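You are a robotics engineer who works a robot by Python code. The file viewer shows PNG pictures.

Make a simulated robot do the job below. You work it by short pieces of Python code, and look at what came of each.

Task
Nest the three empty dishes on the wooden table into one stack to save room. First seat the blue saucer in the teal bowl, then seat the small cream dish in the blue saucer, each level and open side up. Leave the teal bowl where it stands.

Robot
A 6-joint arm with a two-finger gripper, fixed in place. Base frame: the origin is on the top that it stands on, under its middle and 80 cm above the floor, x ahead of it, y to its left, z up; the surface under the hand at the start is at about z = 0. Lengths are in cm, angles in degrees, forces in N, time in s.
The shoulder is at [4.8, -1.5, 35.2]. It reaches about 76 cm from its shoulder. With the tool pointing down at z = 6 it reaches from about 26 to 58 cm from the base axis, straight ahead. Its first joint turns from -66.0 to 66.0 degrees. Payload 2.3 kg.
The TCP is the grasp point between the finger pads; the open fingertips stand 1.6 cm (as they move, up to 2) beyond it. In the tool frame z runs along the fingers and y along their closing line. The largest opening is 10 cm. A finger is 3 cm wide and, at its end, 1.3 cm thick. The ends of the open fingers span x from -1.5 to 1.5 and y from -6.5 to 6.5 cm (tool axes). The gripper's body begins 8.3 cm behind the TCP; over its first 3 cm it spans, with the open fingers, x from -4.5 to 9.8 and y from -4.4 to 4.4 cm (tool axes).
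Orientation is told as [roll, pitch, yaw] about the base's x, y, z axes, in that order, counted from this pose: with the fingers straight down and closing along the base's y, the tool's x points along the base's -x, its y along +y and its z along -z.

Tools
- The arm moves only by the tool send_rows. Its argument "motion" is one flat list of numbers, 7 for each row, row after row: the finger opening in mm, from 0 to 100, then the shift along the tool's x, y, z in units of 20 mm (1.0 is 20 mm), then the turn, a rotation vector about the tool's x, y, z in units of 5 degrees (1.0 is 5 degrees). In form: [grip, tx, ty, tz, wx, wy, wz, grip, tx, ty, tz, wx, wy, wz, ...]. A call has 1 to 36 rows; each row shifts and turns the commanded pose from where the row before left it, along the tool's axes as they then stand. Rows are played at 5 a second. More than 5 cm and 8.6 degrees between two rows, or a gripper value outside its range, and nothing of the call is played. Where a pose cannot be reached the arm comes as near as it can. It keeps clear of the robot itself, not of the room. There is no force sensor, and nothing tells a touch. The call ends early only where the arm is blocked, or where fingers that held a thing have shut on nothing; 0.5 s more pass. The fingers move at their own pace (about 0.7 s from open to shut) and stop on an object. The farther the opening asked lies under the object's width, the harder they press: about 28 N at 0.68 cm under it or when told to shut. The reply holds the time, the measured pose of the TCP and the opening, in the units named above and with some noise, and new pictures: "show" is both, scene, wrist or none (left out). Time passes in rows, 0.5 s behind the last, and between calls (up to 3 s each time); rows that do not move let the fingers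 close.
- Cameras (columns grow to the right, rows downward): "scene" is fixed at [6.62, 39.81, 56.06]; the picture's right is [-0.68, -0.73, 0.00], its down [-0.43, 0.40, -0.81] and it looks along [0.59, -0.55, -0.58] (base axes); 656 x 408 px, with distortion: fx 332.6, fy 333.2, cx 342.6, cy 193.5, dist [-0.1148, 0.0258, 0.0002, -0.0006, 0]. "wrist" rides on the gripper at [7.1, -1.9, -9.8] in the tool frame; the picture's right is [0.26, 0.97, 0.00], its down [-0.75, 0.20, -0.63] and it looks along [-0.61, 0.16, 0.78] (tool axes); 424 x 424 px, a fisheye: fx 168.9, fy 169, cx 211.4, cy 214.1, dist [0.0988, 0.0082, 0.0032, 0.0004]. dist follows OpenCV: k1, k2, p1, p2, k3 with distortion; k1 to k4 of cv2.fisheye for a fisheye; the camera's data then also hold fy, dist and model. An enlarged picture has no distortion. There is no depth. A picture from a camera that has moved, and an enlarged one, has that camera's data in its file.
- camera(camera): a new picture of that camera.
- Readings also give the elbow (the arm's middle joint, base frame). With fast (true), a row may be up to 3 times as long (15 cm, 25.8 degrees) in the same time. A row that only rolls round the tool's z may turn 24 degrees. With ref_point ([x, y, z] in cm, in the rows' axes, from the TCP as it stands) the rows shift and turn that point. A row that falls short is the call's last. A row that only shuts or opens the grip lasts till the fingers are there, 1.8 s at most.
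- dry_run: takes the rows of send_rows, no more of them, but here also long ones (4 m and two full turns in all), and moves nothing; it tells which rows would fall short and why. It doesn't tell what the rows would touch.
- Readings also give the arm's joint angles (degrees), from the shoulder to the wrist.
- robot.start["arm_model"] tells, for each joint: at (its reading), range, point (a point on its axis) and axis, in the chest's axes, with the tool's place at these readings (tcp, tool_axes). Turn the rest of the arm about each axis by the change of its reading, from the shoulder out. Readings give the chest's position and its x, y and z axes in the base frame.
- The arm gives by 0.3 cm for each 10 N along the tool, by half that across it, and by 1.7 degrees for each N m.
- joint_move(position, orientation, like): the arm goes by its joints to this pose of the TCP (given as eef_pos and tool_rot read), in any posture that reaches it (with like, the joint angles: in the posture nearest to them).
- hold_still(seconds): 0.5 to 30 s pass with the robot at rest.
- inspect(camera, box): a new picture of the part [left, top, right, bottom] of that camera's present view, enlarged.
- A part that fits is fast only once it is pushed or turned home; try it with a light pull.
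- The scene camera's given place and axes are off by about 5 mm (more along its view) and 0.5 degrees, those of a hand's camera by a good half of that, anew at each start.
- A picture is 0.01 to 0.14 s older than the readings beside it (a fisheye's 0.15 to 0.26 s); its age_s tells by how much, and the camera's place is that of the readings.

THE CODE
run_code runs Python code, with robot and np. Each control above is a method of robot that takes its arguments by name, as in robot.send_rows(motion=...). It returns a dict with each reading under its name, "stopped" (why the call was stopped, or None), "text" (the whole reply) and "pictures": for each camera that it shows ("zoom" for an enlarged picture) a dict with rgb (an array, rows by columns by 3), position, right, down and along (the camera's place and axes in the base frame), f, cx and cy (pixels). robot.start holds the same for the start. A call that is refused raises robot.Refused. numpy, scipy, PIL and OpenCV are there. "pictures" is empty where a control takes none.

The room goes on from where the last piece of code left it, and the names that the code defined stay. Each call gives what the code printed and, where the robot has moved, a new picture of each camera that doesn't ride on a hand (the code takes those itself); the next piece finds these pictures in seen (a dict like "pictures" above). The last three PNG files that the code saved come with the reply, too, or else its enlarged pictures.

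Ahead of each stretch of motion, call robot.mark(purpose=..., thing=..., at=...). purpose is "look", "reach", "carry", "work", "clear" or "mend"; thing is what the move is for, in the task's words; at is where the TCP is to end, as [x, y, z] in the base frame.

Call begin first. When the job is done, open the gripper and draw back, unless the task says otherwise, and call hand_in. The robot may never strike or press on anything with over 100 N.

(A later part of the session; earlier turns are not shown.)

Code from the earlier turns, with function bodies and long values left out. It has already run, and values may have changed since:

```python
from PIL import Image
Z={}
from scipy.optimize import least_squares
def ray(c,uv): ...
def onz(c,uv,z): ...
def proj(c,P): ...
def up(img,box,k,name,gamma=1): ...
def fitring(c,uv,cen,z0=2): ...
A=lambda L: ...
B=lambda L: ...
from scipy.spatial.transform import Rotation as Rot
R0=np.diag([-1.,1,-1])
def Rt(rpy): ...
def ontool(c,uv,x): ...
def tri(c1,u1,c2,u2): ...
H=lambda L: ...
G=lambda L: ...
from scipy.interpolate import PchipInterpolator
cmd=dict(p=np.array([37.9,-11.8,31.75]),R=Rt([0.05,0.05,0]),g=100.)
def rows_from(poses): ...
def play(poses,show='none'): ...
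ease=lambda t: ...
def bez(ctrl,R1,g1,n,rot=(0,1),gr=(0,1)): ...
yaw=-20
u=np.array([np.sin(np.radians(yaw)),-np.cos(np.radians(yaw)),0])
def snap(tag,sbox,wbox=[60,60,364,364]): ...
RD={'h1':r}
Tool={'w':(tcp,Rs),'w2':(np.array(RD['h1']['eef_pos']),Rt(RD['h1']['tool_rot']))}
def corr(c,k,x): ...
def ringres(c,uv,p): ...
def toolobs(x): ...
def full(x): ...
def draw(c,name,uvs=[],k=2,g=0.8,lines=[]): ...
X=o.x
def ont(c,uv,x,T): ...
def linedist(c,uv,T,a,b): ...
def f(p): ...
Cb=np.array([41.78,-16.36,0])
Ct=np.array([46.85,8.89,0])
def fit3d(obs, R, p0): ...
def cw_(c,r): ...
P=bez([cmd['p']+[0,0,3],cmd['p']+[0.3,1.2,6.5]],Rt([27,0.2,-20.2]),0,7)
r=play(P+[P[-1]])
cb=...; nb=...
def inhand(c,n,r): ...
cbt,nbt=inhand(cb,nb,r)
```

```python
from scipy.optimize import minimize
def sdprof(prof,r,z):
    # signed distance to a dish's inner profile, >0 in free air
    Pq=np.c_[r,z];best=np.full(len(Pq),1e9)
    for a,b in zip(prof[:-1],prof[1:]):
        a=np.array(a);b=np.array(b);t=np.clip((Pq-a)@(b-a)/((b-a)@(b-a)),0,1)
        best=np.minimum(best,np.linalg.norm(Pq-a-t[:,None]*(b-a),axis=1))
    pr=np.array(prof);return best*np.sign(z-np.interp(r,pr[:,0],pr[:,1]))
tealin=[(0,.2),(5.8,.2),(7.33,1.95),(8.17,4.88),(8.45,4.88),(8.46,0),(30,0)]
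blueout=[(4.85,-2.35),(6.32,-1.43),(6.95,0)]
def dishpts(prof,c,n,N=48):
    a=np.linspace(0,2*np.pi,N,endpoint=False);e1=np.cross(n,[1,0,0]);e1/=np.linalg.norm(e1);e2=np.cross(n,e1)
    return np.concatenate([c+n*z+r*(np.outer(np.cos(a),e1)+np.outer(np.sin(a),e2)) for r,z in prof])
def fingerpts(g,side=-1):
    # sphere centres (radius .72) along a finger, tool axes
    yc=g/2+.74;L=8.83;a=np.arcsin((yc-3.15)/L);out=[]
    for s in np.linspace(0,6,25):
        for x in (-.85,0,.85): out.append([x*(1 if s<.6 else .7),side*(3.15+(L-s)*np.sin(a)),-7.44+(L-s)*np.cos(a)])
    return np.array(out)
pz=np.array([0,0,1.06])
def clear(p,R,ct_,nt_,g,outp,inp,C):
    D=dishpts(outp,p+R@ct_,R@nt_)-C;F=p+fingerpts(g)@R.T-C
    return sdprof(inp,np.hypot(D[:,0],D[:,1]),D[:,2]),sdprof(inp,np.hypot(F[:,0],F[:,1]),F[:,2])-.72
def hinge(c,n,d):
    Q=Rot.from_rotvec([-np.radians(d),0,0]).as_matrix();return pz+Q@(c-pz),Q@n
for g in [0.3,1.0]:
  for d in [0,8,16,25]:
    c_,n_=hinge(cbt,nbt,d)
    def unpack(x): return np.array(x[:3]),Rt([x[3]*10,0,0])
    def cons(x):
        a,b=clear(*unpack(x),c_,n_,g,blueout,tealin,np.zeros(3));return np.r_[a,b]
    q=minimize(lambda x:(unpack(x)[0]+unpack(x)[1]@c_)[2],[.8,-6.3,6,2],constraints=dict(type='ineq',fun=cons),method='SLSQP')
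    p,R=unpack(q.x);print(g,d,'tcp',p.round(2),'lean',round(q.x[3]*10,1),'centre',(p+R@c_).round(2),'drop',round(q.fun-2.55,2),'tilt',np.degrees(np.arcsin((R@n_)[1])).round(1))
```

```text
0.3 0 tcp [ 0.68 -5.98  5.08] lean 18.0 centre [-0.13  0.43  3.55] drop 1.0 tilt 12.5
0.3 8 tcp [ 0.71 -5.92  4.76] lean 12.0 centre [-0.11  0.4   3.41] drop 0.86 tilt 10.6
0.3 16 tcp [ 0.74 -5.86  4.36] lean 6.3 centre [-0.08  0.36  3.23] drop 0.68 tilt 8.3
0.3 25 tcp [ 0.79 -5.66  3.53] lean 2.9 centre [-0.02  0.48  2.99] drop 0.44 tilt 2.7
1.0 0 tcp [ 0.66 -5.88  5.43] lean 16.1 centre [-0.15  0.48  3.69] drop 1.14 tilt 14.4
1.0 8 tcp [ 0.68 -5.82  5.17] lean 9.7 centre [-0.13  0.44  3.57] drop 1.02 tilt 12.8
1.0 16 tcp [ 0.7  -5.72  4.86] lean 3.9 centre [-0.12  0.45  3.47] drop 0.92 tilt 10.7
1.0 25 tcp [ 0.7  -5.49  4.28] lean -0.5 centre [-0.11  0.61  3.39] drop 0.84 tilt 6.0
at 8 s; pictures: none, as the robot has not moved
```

```python
Yw=Rot.from_euler('z',yaw,degrees=True).as_matrix()
R1=Rt([26,0.2,yaw]);p1=Ct+[0,0,7.6]-R1@cbt
print(p1)
robot.mark(purpose='carry',thing='blue saucer',at=[float(x) for x in Ct+Yw@[.72,-5.85,4.6]])
P=bez([cmd['p']+[1,5,4],p1+[-.5,-3,6],p1],R1,0,14)
for p,R,g in P:
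    a,b=clear(p,R,cbt,nbt,.3,blueout,tealin,Ct);print(p.round(1),a.min().round(1),b.min().round(1))
r=play(P+[P[-1]]);RD['c1']=r
Z['s','c1']=robot.inspect(camera='scene',box=[265,195,385,295])['pictures']['zoom'];draw(Z['s','c1'],'b.png')
Z['w','c1']=robot.inspect(camera='wrist',box=[150,100,340,270])['pictures']['zoom'];draw(Z['w','c1'],'a.png')
```

```text
[45.37291407  2.44416657  8.22675231]
[ 39.8 -21.4   9. ] 5.8 7.0
[ 39.9 -20.7   9.5] 6.3 7.4
[ 40.2 -19.4  10.1] 6.9 8.0
[ 40.7 -17.5  10.9] 6.9 8.8
[ 41.3 -15.   11.6] 5.4 9.4
[ 42.  -12.   12.1] 4.3 10.0
[42.7 -8.8 12.3] 4.2 10.2
[43.5 -5.7 12.2] 4.2 8.2
[44.2 -2.9 11.7] 3.9 6.0
[44.7 -0.7 11. ] 3.4 4.3
[45.1  0.9 10.1] 3.0 3.1
[45.3  1.8  9.2] 2.8 2.2
[45.3  2.3  8.5] 2.3 1.7
[45.4  2.4  8.2] 2.1 1.5
clock: 10.7
eef_pos: [45.32, 2.47, 8.26]
tool_rot: [26.2, 0.3, -19.7]
finger_gap: 0.28
joint angles: [8.5, 57.4, 0.0, 101.0, 59.7, 30.2, -43.5]
elbow: [31.05, -4.59, 48.99]
joints allow a turn about the tool's z of: [210.0, -130.0]
chest position: [-0.18, 0.14, 35.21]
chest axes: [[1.0, 0.0, 0.0], [0.0, 1.0, 0.0], [0.0, 0.0, 1.0]]
cmd [45.37  2.44  8.23] [ 26.    0.2 -20. ] stopped None
at 11 s; pictures: scene, b.png, a.png
```

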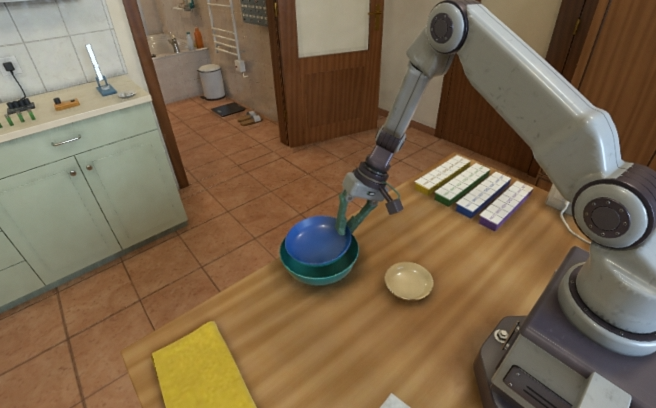

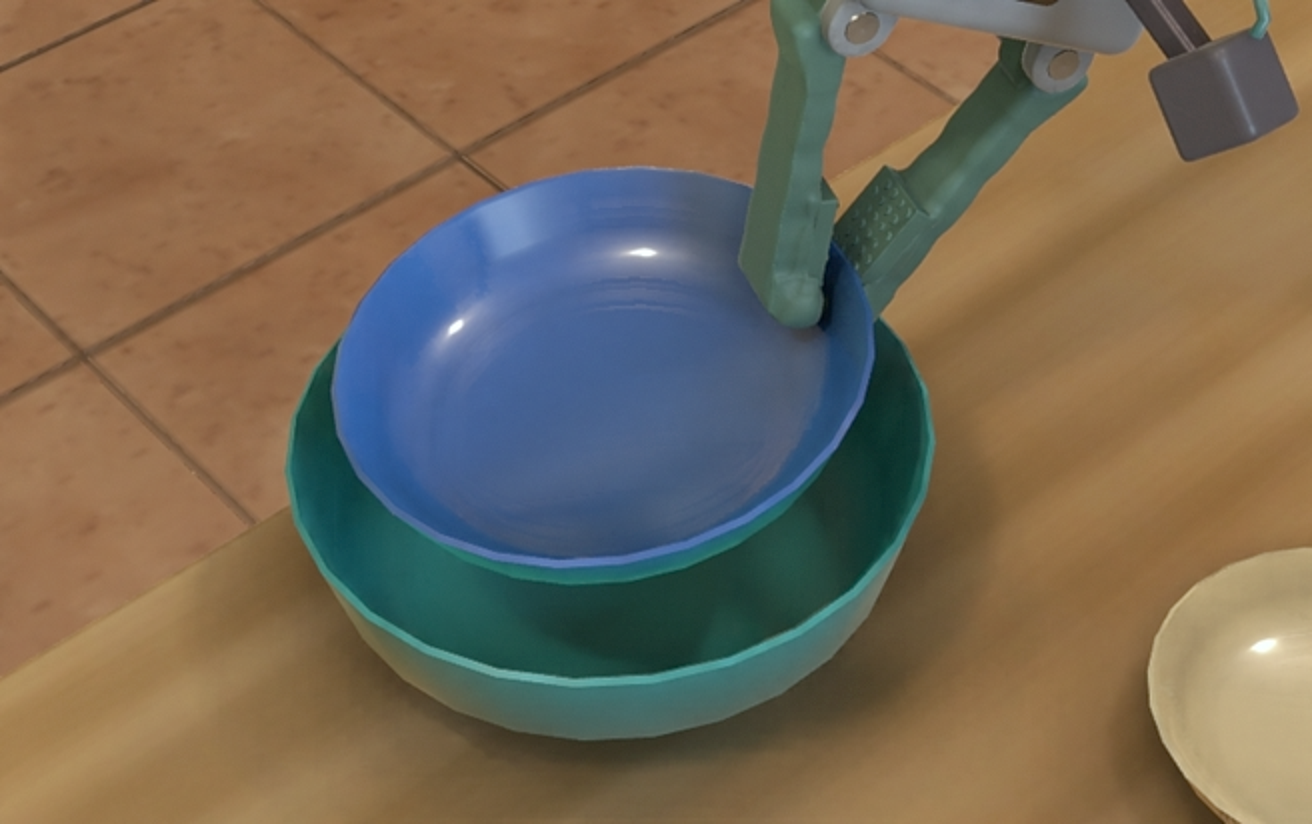

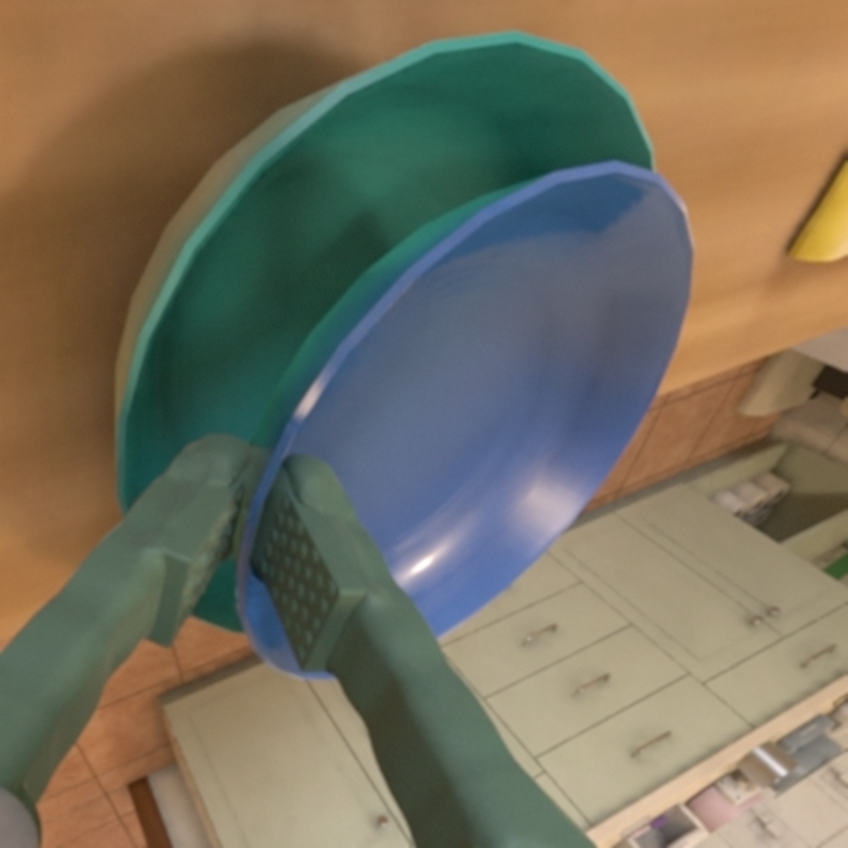

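```python
cs=corr(Z['s','c1'],'s',X);cw=cw_(Z['w','c1'],r)
cb,nb=fit3d([(cs,H([(331,390),(338,345),(358,303),(392,262),(437,226),(495,194),(560,174),(630,167),(695,171),(745,185),(870,305),(875,350),(865,398),(838,447),(796,490),(742,527),(675,553),(605,566),(535,566),(467,551),(410,522),(365,484),(338,438)]),1),
 (cw,H([(555,172),(615,160),(658,172),(684,202),(693,250),(688,310),(668,375),(632,445),(580,516),(520,578),(460,624),(315,679),(275,670),(250,643),(238,600)]),1)],6.95,Ct+[0,0,8])
ts=H([(286,470),(291,420),(314,370),(290,505),(318,560),(905,345),(925,388),(935,440),(928,492),(902,545),(860,594),(803,636),(735,667),(655,685),(575,688),(495,677),(420,650),(360,612)])
tw=H([(117,490),(120,420),(140,330),(185,245),(252,160),(340,86),(432,43),(515,31),(580,48),(624,90),(648,140),(215,627)])
fit3d([(cs,ts,1),(cw,tw,1)],8.47,Ct+[0,0,5])
for c,uv in [(cs,ts),(cw,tw)]:
    print(least_squares(lambda p:ringres(c,uv,np.r_[p,8.47]),[46.8,8.9,4.9]).x.round(2),least_squares(lambda p:ringres(c,uv,np.r_[p[:2],4.86,p[2]]),[46.8,8.9,8.4]).x.round(2))
cbt,nbt=inhand(cb,nb,r);print(cbt.round(2),nbt.round(3),np.degrees(np.arctan2(nbt[1],-nbt[2])))
T=(np.array(r['eef_pos']),Rt(r['tool_rot']))
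print('pivots px',proj(cs,[T[0]+T[1]@X[24:27],T[0]+T[1]@(X[24:27]*[1,-1,1])])*2+.5)
print('outer edge',ont(cs,H([(885,305),(925,245),(980,175),(1040,120),(1085,85)]),1.0,T).round(2))
print('outer edge w',ont(cw,H([(190,440),(165,470),(130,505),(80,570),(30,620)]),1.0,T).round(2))
print('model',(fingerpts(.28)[1::12]+[0,-.75,0]).round(2))
```

```text
centre [46.9   8.96  7.74] normal [0.003 0.082 0.997] tilt 4.7 rms 0.027
centre [46.87  8.88  4.84] normal [-0.003  0.002  1.   ] tilt 0.2 rms 0.049
[46.79  8.89  4.9 ] [46.82  8.87  8.48]
[46.93  8.99  4.7 ] [46.79  8.86  8.36]
[0.7  5.73 3.4 ] [ 0.03   0.511 -0.859] 30.713935402964083
pivots px [[ 869.62119462   29.32783738]
 [1066.41682631   64.20513563]]
outer edge [[ 1.   -1.71  0.8 ]
 [ 1.   -1.97 -1.25]
 [ 1.   -2.52 -3.63]
 [ 1.   -3.46 -5.55]
 [ 1.   -4.27 -6.8 ]]
outer edge w [[ 1.   -1.59  1.72]
 [ 1.   -1.96  0.29]
 [ 1.   -2.41 -1.11]
 [ 1.   -2.83 -3.02]
 [ 1.   -3.22 -4.16]]
model [[ 0.   -1.63  1.09]
 [ 0.   -1.89  0.13]
 [ 0.   -2.14 -0.84]
 [ 0.   -2.4  -1.81]
 [ 0.   -2.66 -2.77]
 [ 0.   -2.92 -3.74]
 [ 0.   -3.17 -4.71]]
at 11 s; pictures: none, as the robot has not moved
```

```python
Ct=np.array([46.84,8.88,0])
def spline(keys,n,g,C):
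    # keys: (t, x, s, z, lean) in the yawed frame about C; starts at the commanded pose
    e=Rot.from_matrix(cmd['R']@R0).as_euler('xyz',degrees=True)
    K=np.array([[0,*((cmd['p']-C)@Yw),e[0]]]+keys);f=PchipInterpolator(K[:,0],K[:,1:])
    return [(C+Yw@v[:3],Rt([v[3],e[1],e[2]]),g) for v in f(np.arange(1,n+1)/n)]
P=spline([[.1,.7,-6.48,8.0,25.3],[.4,.65,-6.18,6.2,20.5],[.62,.62,-6.04,5.2,16.5],[.9,.65,-5.92,4.66,10.3],[1,.66,-5.9,4.58,9.3]],10,0.,Ct)
for p,R,g in P:
    out=[]
    for d in [0,6,12]:
        a,b=clear(p,R,*hinge(cbt,nbt,d),.3,blueout,tealin,Ct);out.append(a.min().round(2))
    print(p.round(2),np.array(out),b.min().round(2))
robot.mark(purpose='carry',thing='blue saucer',at=[float(x) for x in P[-1][0]])
r=play(P+[P[-1]]);RD['c2']=r
Z['s','c2']=robot.inspect(camera='scene',box=[265,195,385,295])['pictures']['zoom'];draw(Z['s','c2'],'b.png',ts)
Z['w','c2']=robot.inspect(camera='wrist',box=[150,100,340,270])['pictures']['zoom'];draw(Z['w','c2'],'a.png')
```

```text
[45.28  2.55  8.  ] [1.92 2.43 2.57] 1.39
[45.29  2.65  7.51] [1.46 1.95 2.34] 1.06
[45.32  2.76  6.83] [0.93 1.55 1.93] 0.69
[45.34  2.85  6.2 ] [0.61 0.91 1.52] 0.44
[45.34  2.92  5.68] [0.37 0.63 1.09] 0.21
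[45.35  2.98  5.26] [0.02 0.38 0.74] 0.06
[45.37  3.03  5.  ] [-0.65  0.2   0.5 ] -0.0
[45.4   3.07  4.8 ] [-1.29 -0.23  0.31] -0.01
[45.43  3.09  4.66] [-1.76 -0.71  0.18] -0.01
[45.44  3.11  4.58] [-2.01 -0.97  0.02] -0.01
clock: 13.1
eef_pos: [45.51, 3.06, 5.12]
tool_rot: [9.2, -0.4, -20.1]
finger_gap: 0.28
joint angles: [0.0, 60.8, 0.0, 95.8, 23.7, 21.5, -1.9]
elbow: [32.26, -0.25, 46.86]
joints allow a turn about the tool's z of: [170.0, -170.0]
chest position: [-0.18, 0.14, 35.21]
chest axes: [[1.0, 0.0, 0.0001], [0.0, 1.0, 0.0], [-0.0001, 0.0, 1.0]]
cmd [45.44  3.11  4.58] [  9.3   0.2 -20. ] stopped None
at 13 s; pictures: scene, b.png, a.png
```

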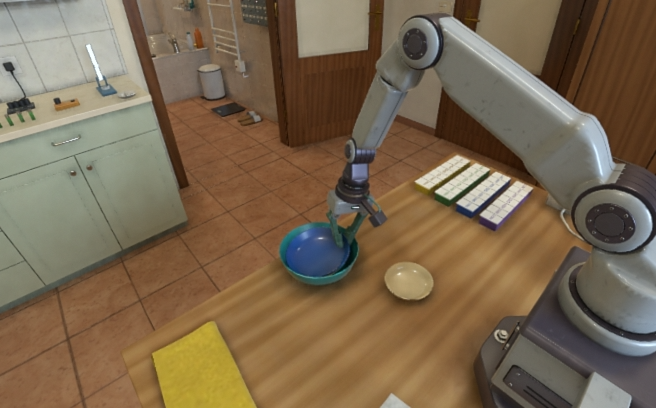

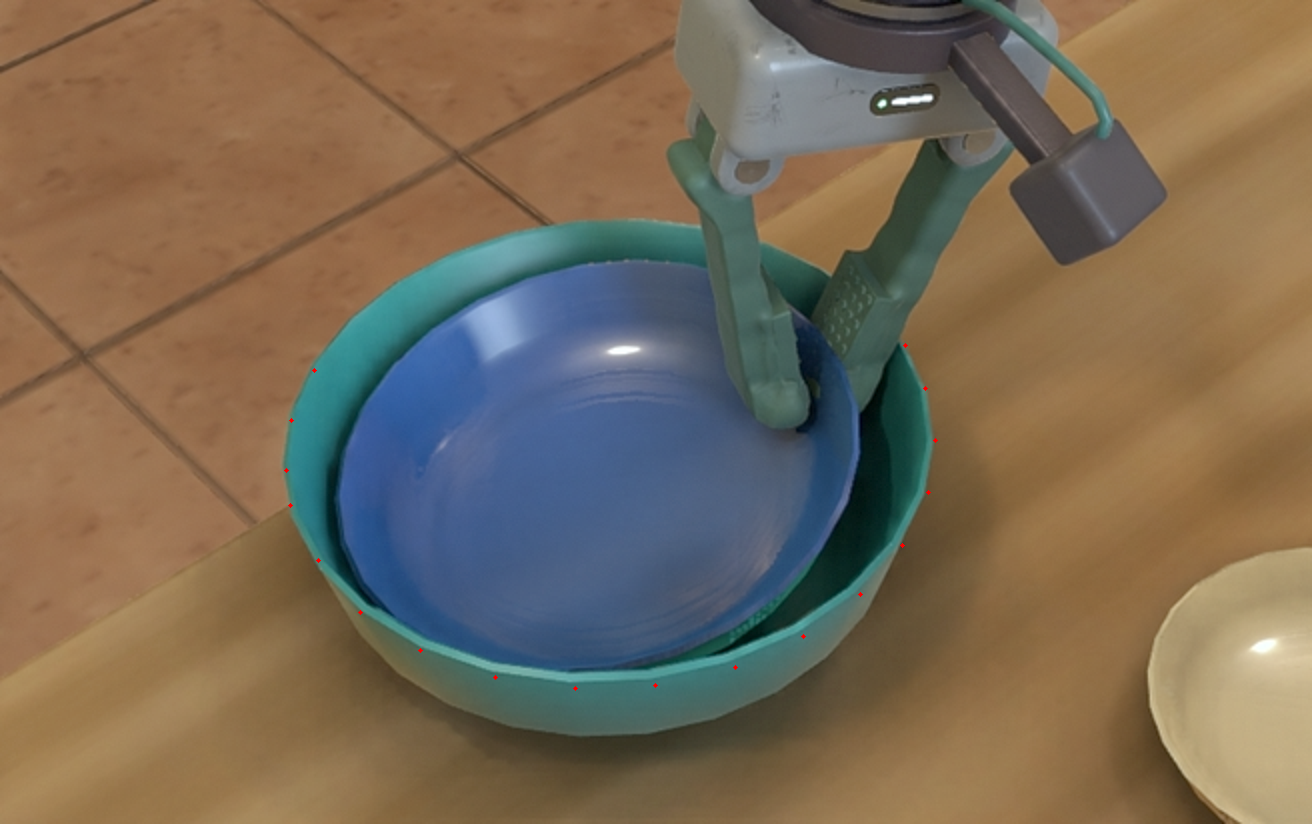

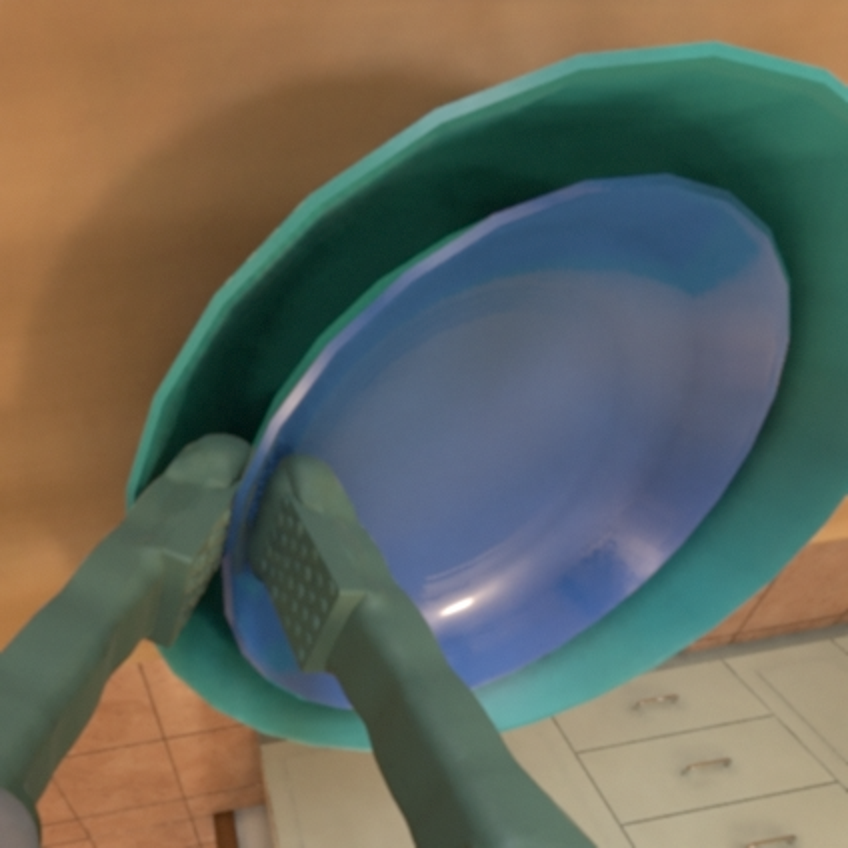

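```python
cs=corr(Z['s','c2'],'s',X);cw=cw_(Z['w','c2'],r)
cb,nb=fit3d([(cs,H([(337,495),(344,450),(366,402),(402,360),(450,318),(510,286),(575,266),(640,261),(700,267),(850,380),(860,425),(855,480),(834,530),(797,582),(745,623),(680,653),(620,667),(365,588),(343,545)]),1),
 (cw,H([(495,213),(585,181),(665,173),(728,192),(770,230),(790,285),(788,350),(765,425),(722,500),(660,570),(585,633),(505,676),(325,703),(270,684),(240,650),(224,600)]),1)],6.95,Ct+[0,0,4])
ts2=H([(284,465),(290,415),(313,368),(350,320),(400,283),(470,247),(548,225),(630,219),(922,388),(931,435),(924,487),(898,540),(857,588),(800,630),(732,660),(652,678),(572,682),(492,671),(418,644),(357,605)])
tw2=H([(127,495),(152,400),(215,295),(302,202),(435,108),(580,54),(715,41),(828,70),(180,680),(225,715),(285,742),(350,750),(540,721),(650,671),(750,600),(830,520)])
ct2,nt2=fit3d([(cs,ts2,1),(cw,tw2,1)],8.47,Ct+[0,0,5])
c_,n_=inhand(cb,nb,r);print(c_.round(2),n_.round(3),np.degrees(np.arctan2(n_[1],-n_[2])))
T=(np.array(r['eef_pos']),Rt(r['tool_rot']))
a,b=clear(*T,c_,n_,.28,blueout,tealin,Ct);print(a.min(),a.argmin(),b.min(),(cb-Ct)@Yw)
draw(robot.inspect(camera='scene',box=[325,215,375,260])['pictures']['zoom'],'b.png',g=.6)
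draw(robot.inspect(camera='wrist',box=[160,140,260,250])['pictures']['zoom'],'a.png',g=.6)
```

```text
centre [46.98  9.25  4.19] normal [0.018 0.137 0.99 ] tilt 8.0 rms 0.043
centre [46.89  8.87  4.92] normal [ 0.003 -0.013  1.   ] tilt 0.8 rms 0.045
[0.76 6.09 1.92] [ 0.023  0.292 -0.956] 16.96970277628013
0.40317904439197344 142 0.18687908107405782 [3.02066029e-03 3.96627750e-01 4.18997076e+00]
at 13 s; pictures: b.png, a.png
```

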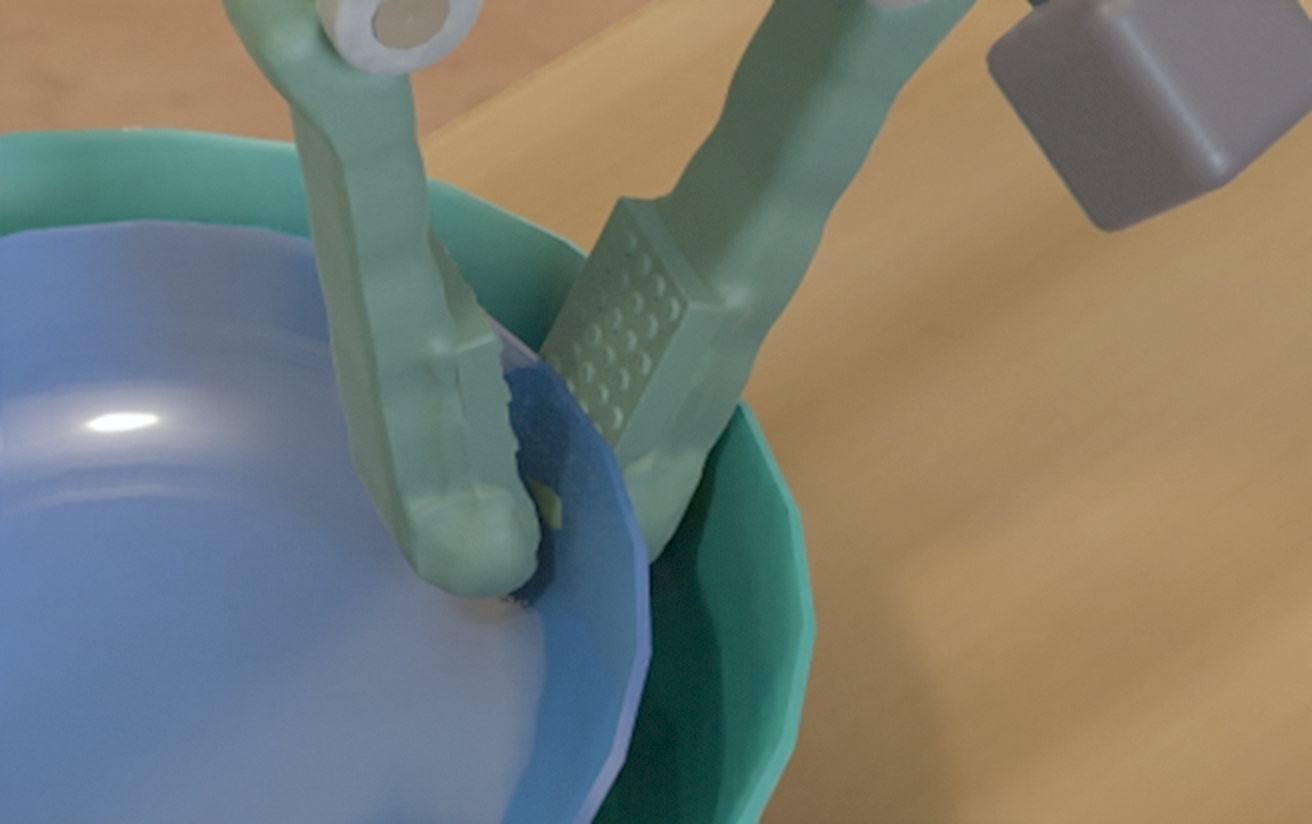

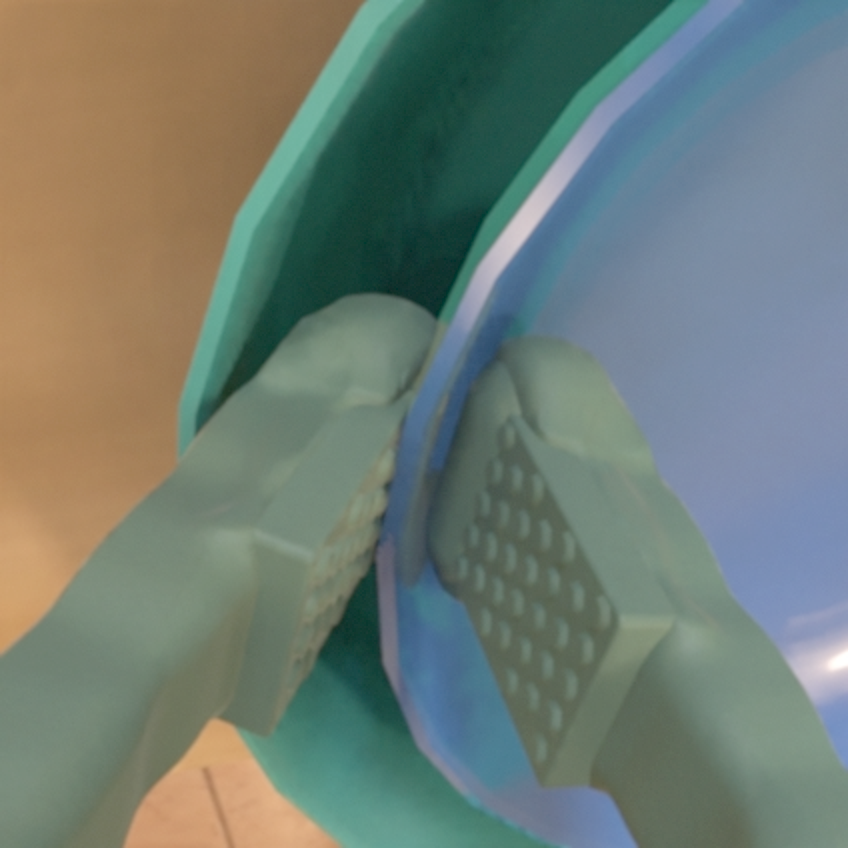

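```python
P=[(Ct+Yw@[.68,-5.62,5.1],Rt([6,0.1,yaw]),12.),(Ct+Yw@[.68,-5.6,5.15],Rt([2.5,0.1,yaw]),12.),(Ct+Yw@[.68,-5.6,5.2],Rt([0,0.1,yaw]),12.)]
robot.mark(purpose='clear',thing='blue saucer',at=[float(x) for x in P[-1][0]])
r=play(P+[P[-1]]);RD['c3']=r
Z['s','c3']=robot.inspect(camera='scene',box=[265,195,385,295])['pictures']['zoom'];draw(Z['s','c3'],'b.png',ts)
Z['w','c3']=robot.inspect(camera='wrist',box=[150,100,340,270])['pictures']['zoom'];draw(Z['w','c3'],'a.png')
```

```text
clock: 14.2
eef_pos: [45.6, 3.43, 5.2]
tool_rot: [-0.1, 0.1, -20.1]
finger_gap: 1.2
joint angles: [-4.3, 61.7, 0.0, 91.1, -0.1, 27.3, 24.4]
elbow: [32.25, 2.38, 47.03]
joints allow a turn about the tool's z of: [150.0, -190.0]
chest position: [-0.18, 0.14, 35.21]
chest axes: [[1.0, 0.0, 0.0], [0.0, 1.0, 0.0], [0.0, 0.0, 1.0]]
cmd [45.56  3.39  5.2 ] [  0.    0.1 -20. ] stopped None
at 14 s; pictures: scene, b.png, a.png
```

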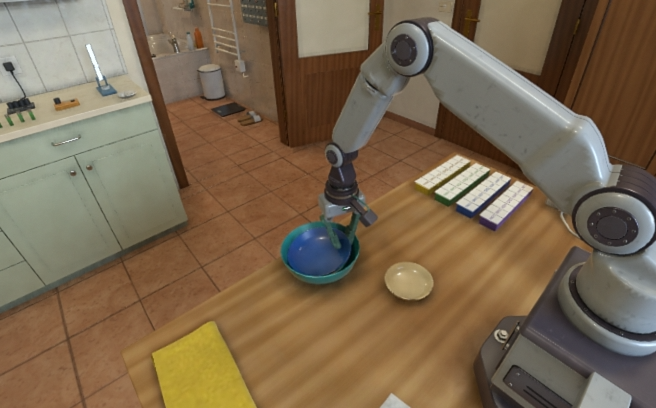

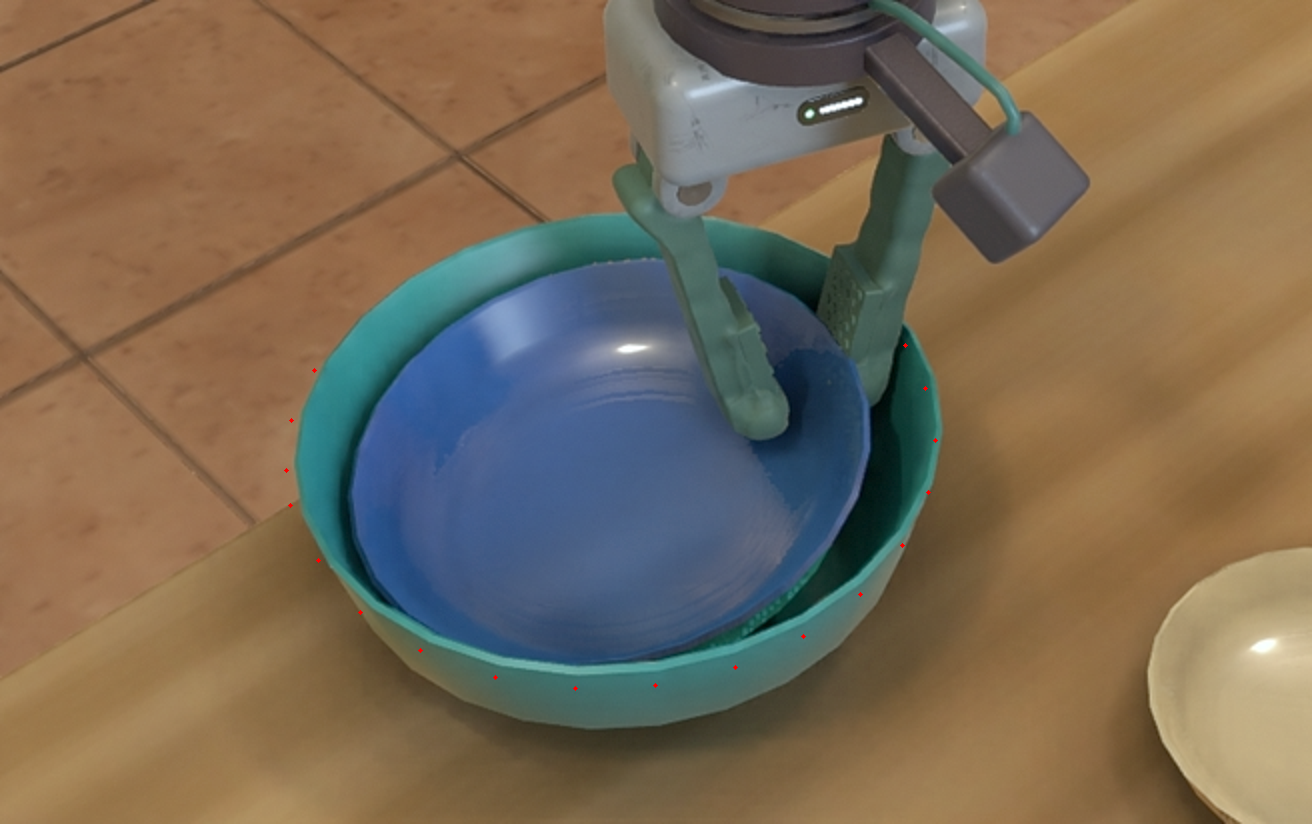

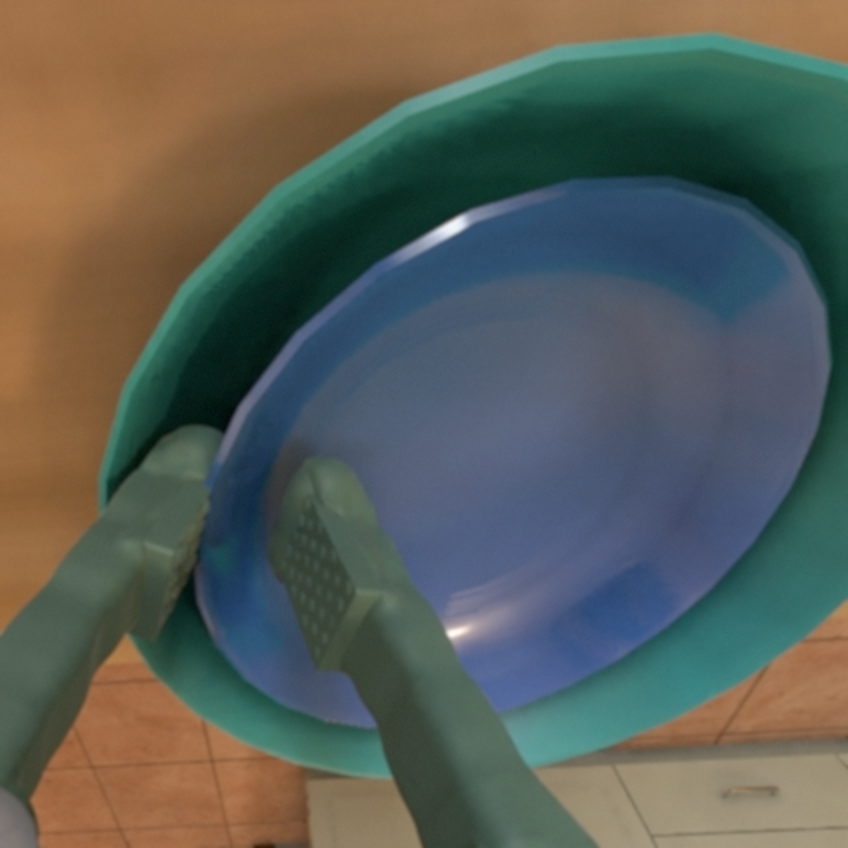

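```python
cs=corr(Z['s','c3'],'s',X);cw=cw_(Z['w','c3'],r)
cb,nb=fit3d([(cs,H([(350,495),(357,450),(379,402),(415,358),(462,317),(522,284),(586,264),(650,258),(740,272),(775,285),(862,378),(870,425),(865,478),(844,528),(807,580),(755,621),(690,650),(378,588),(356,545)]),1),
 (cw,H([(298,330),(375,263),(470,209),(572,179),(668,176),(745,199),(798,243),(825,300),(831,365),(816,440),(780,515),(725,582),(650,642),(560,690),(335,724),(270,700),(225,660),(198,610),(228,425)]),1)],6.95,Ct+[0,0,4])
ts2=H([(295,457),(301,407),(325,360),(362,313),(412,276),(480,241),(557,219),(620,214),(780,233),(910,330),(933,380),(942,428),(934,480),(908,532),(866,580),(810,622),(742,652),(662,669),(583,673),(503,662),(429,635),(368,596),(325,548)])
tw2=H([(99,485),(124,385),(182,285),(276,185),(405,100),(558,46),(715,33),(835,60),(152,670),(205,720),(275,757),(350,776),(560,762),(660,728),(760,672),(830,615)])
ct2,nt2=fit3d([(cs,ts2,1),(cw,tw2,1)],8.47,Ct+[0,0,5])
print((cb-Ct)@Yw,(ct2-Ct)@Yw,nb@Yw,nt2@Yw)
draw(robot.inspect(camera='scene',box=[325,215,375,260])['pictures']['zoom'],'b.png',g=.6)
draw(robot.inspect(camera='wrist',box=[160,140,260,250])['pictures']['zoom'],'a.png',g=.6)
```

```text
centre [46.87  9.    4.15] normal [0.03  0.15  0.988] tilt 8.8 rms 0.046
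centre [46.9   8.56  4.94] normal [ 0.017 -0.001  1.   ] tilt 0.9 rms 0.071
[-0.01572517  0.11807386  4.15355307] [ 0.16662537 -0.28019954  4.94016673] [-0.02312257  0.1509473   0.98827135] [0.01572282 0.00505354 0.99986362]
at 14 s; pictures: b.png, a.png
```

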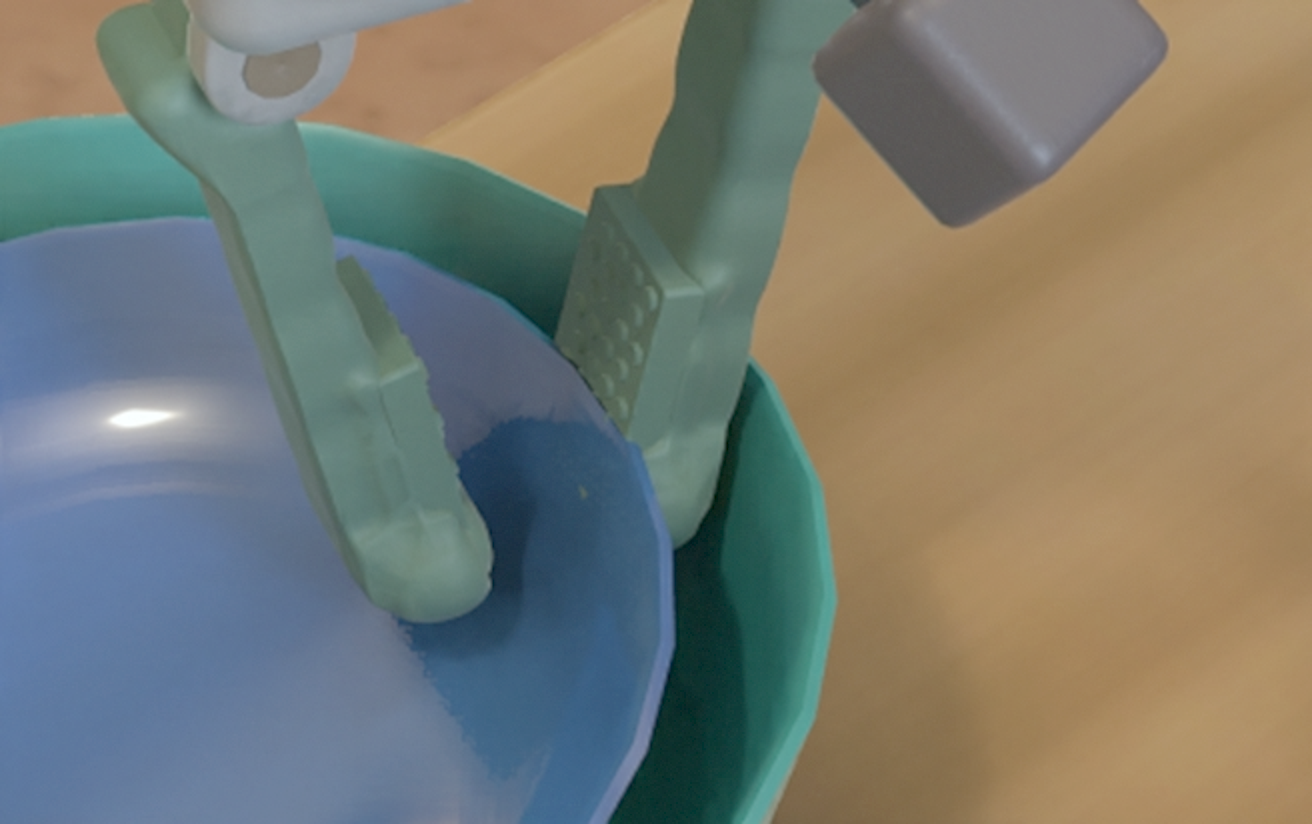

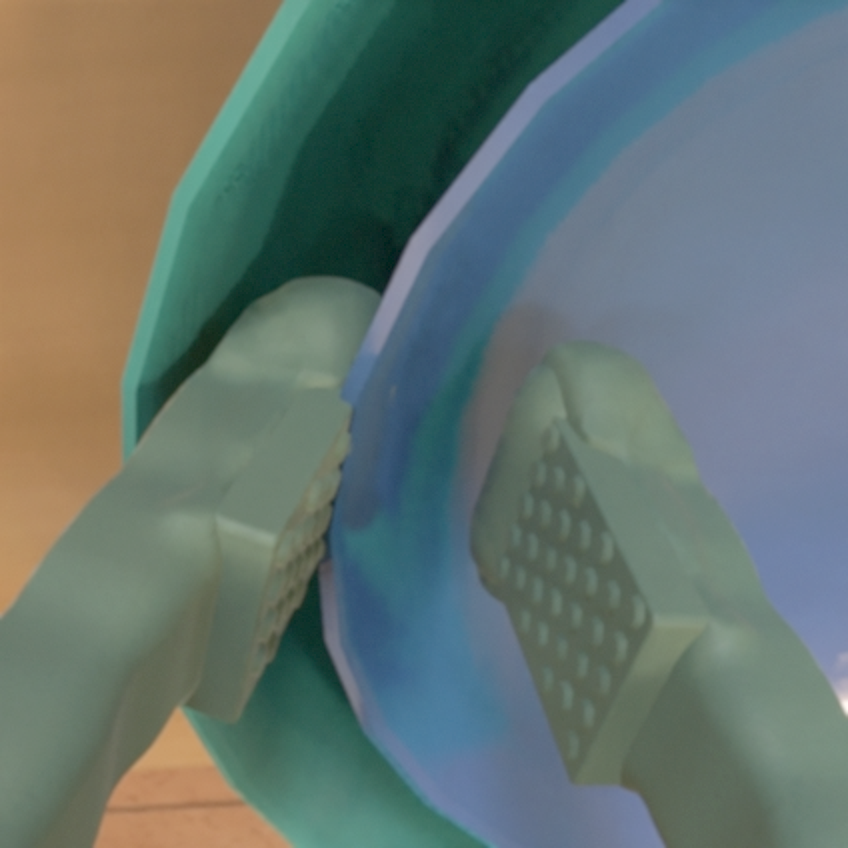

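```python
a0=robot.inspect(camera='scene',box=[265,195,385,295])['pictures']['zoom']
r=robot.hold_still(seconds=1.0);print(r['text'])
a1=robot.inspect(camera='scene',box=[265,195,385,295])['pictures']['zoom']
w1=robot.inspect(camera='wrist',box=[150,100,340,270])['pictures']['zoom']
draw(a1,'b.png',ts2);draw(w1,'a.png',tw2)
Image.fromarray(np.clip(128+3*(a1['rgb'].astype(int)-a0['rgb']),0,255).astype(np.uint8)).save('c.png')
```

```text
clock: 15.2
eef_pos: [45.6, 3.45, 5.2]
tool_rot: [0.0, 0.1, -20.1]
finger_gap: 1.2
joint angles: [-4.3, 61.7, 0.0, 91.2, 0.0, 27.2, 24.3]
elbow: [32.25, 2.38, 47.03]
chest position: [-0.18, 0.14, 35.21]
chest axes: [[1.0, 0.0, 0.0], [0.0, 1.0, 0.0], [0.0, 0.0, 1.0]]
at 15 s; pictures: scene, b.png, a.png, c.png
```

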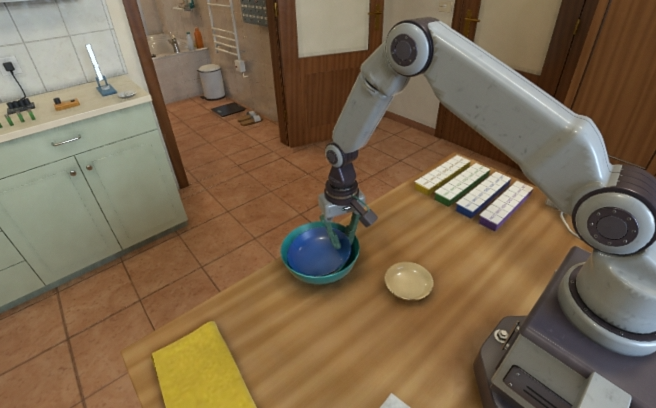

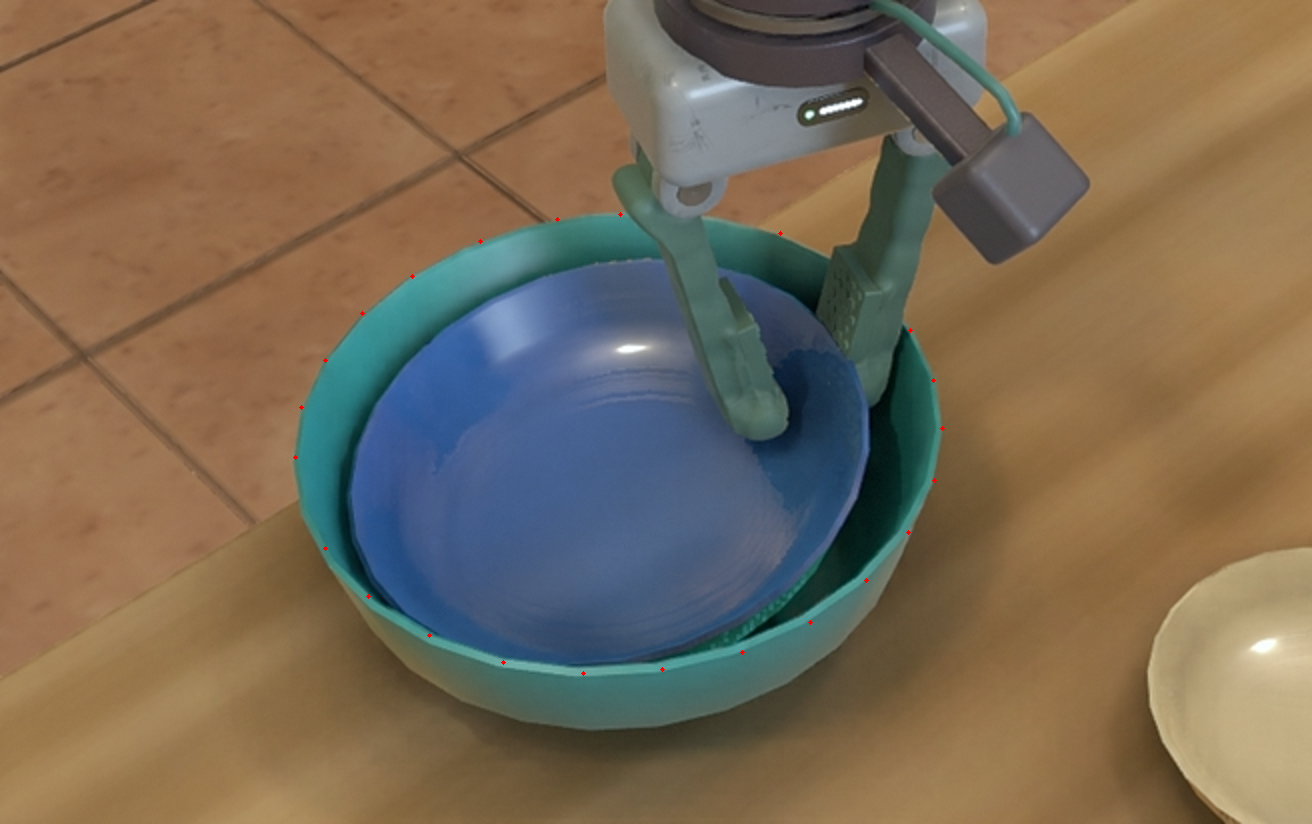

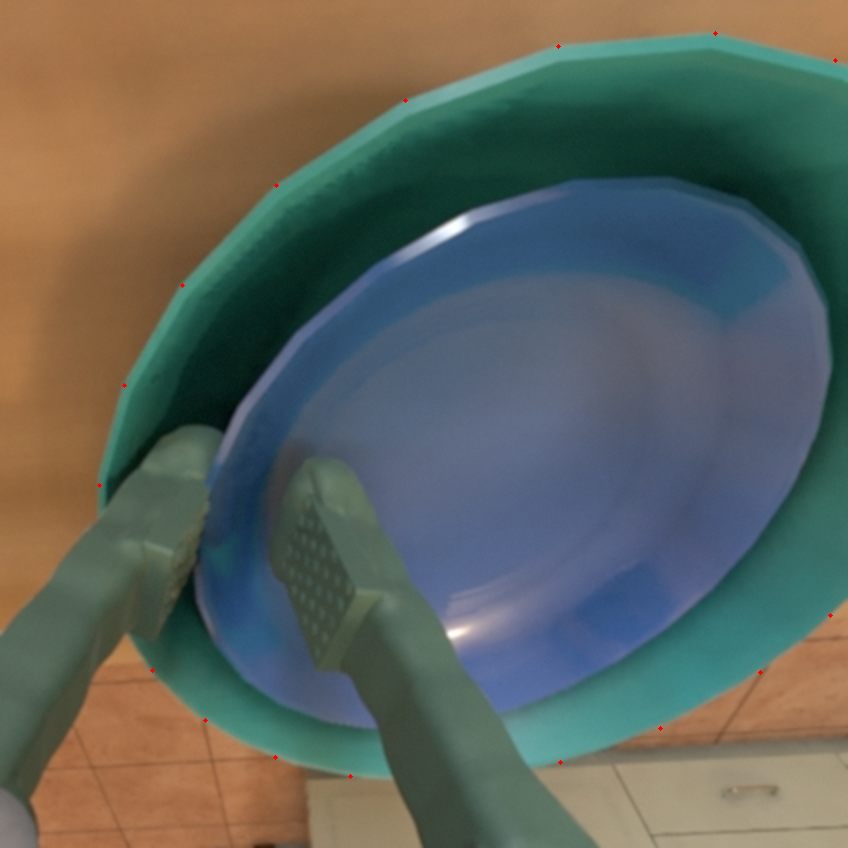

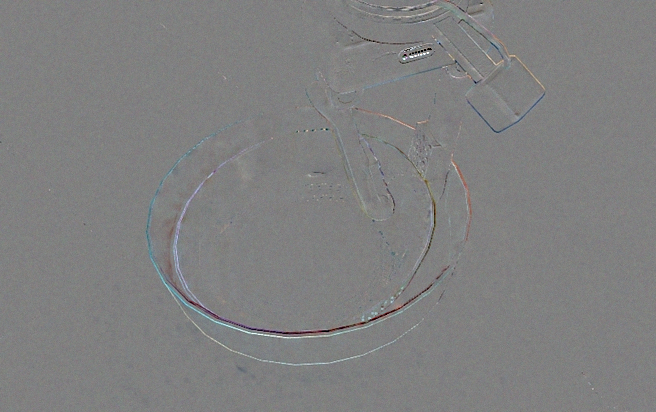

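```python
tipc=np.array([0,-1.34,1.2])
def bytip(x,s,z,lean,g=12.,pitch=0.,C=None):
    R=Rt([lean,pitch,yaw]);return ((Ct if C is None else C)+Yw@[x,s,z]-R@fingerpts(max(g/10,.28))[1],R,g)
P=[]
for t in np.arange(1,7)/6:
    e=ease(t);P.append(bytip(.68-.05*e,-6.94+.12*e,4.0+.15*e+.5*ease(max(0,(t-.35)/.65)),14*e,pitch=.1-.3*e))
robot.mark(purpose='mend',thing='blue saucer',at=[float(x) for x in P[-1][0]])
r=play(P+[P[-1]]);RD['c4']=r
Z['s','c4']=robot.inspect(camera='scene',box=[265,195,385,295])['pictures']['zoom'];draw(Z['s','c4'],'b.png',ts)
Z['w','c4']=robot.inspect(camera='wrist',box=[150,100,340,270])['pictures']['zoom'];draw(Z['w','c4'],'a.png')
```

```text
clock: 16.7
eef_pos: [45.39, 3.18, 6.22]
tool_rot: [14.1, -0.4, -20.3]
finger_gap: 1.2
joint angles: [2.1, 58.9, 0.0, 98.4, 37.5, 22.0, -16.8]
elbow: [31.66, -1.18, 48.46]
joints allow a turn about the tool's z of: [190.0, -150.0]
chest position: [-0.18, 0.14, 35.21]
chest axes: [[1.0, 0.0, 0.0], [0.0, 1.0, 0.0], [0.0, 0.0, 1.0]]
cmd [45.44  3.21  6.14] [ 14.   -0.2 -20. ] stopped None
at 17 s; pictures: scene, b.png, a.png
```

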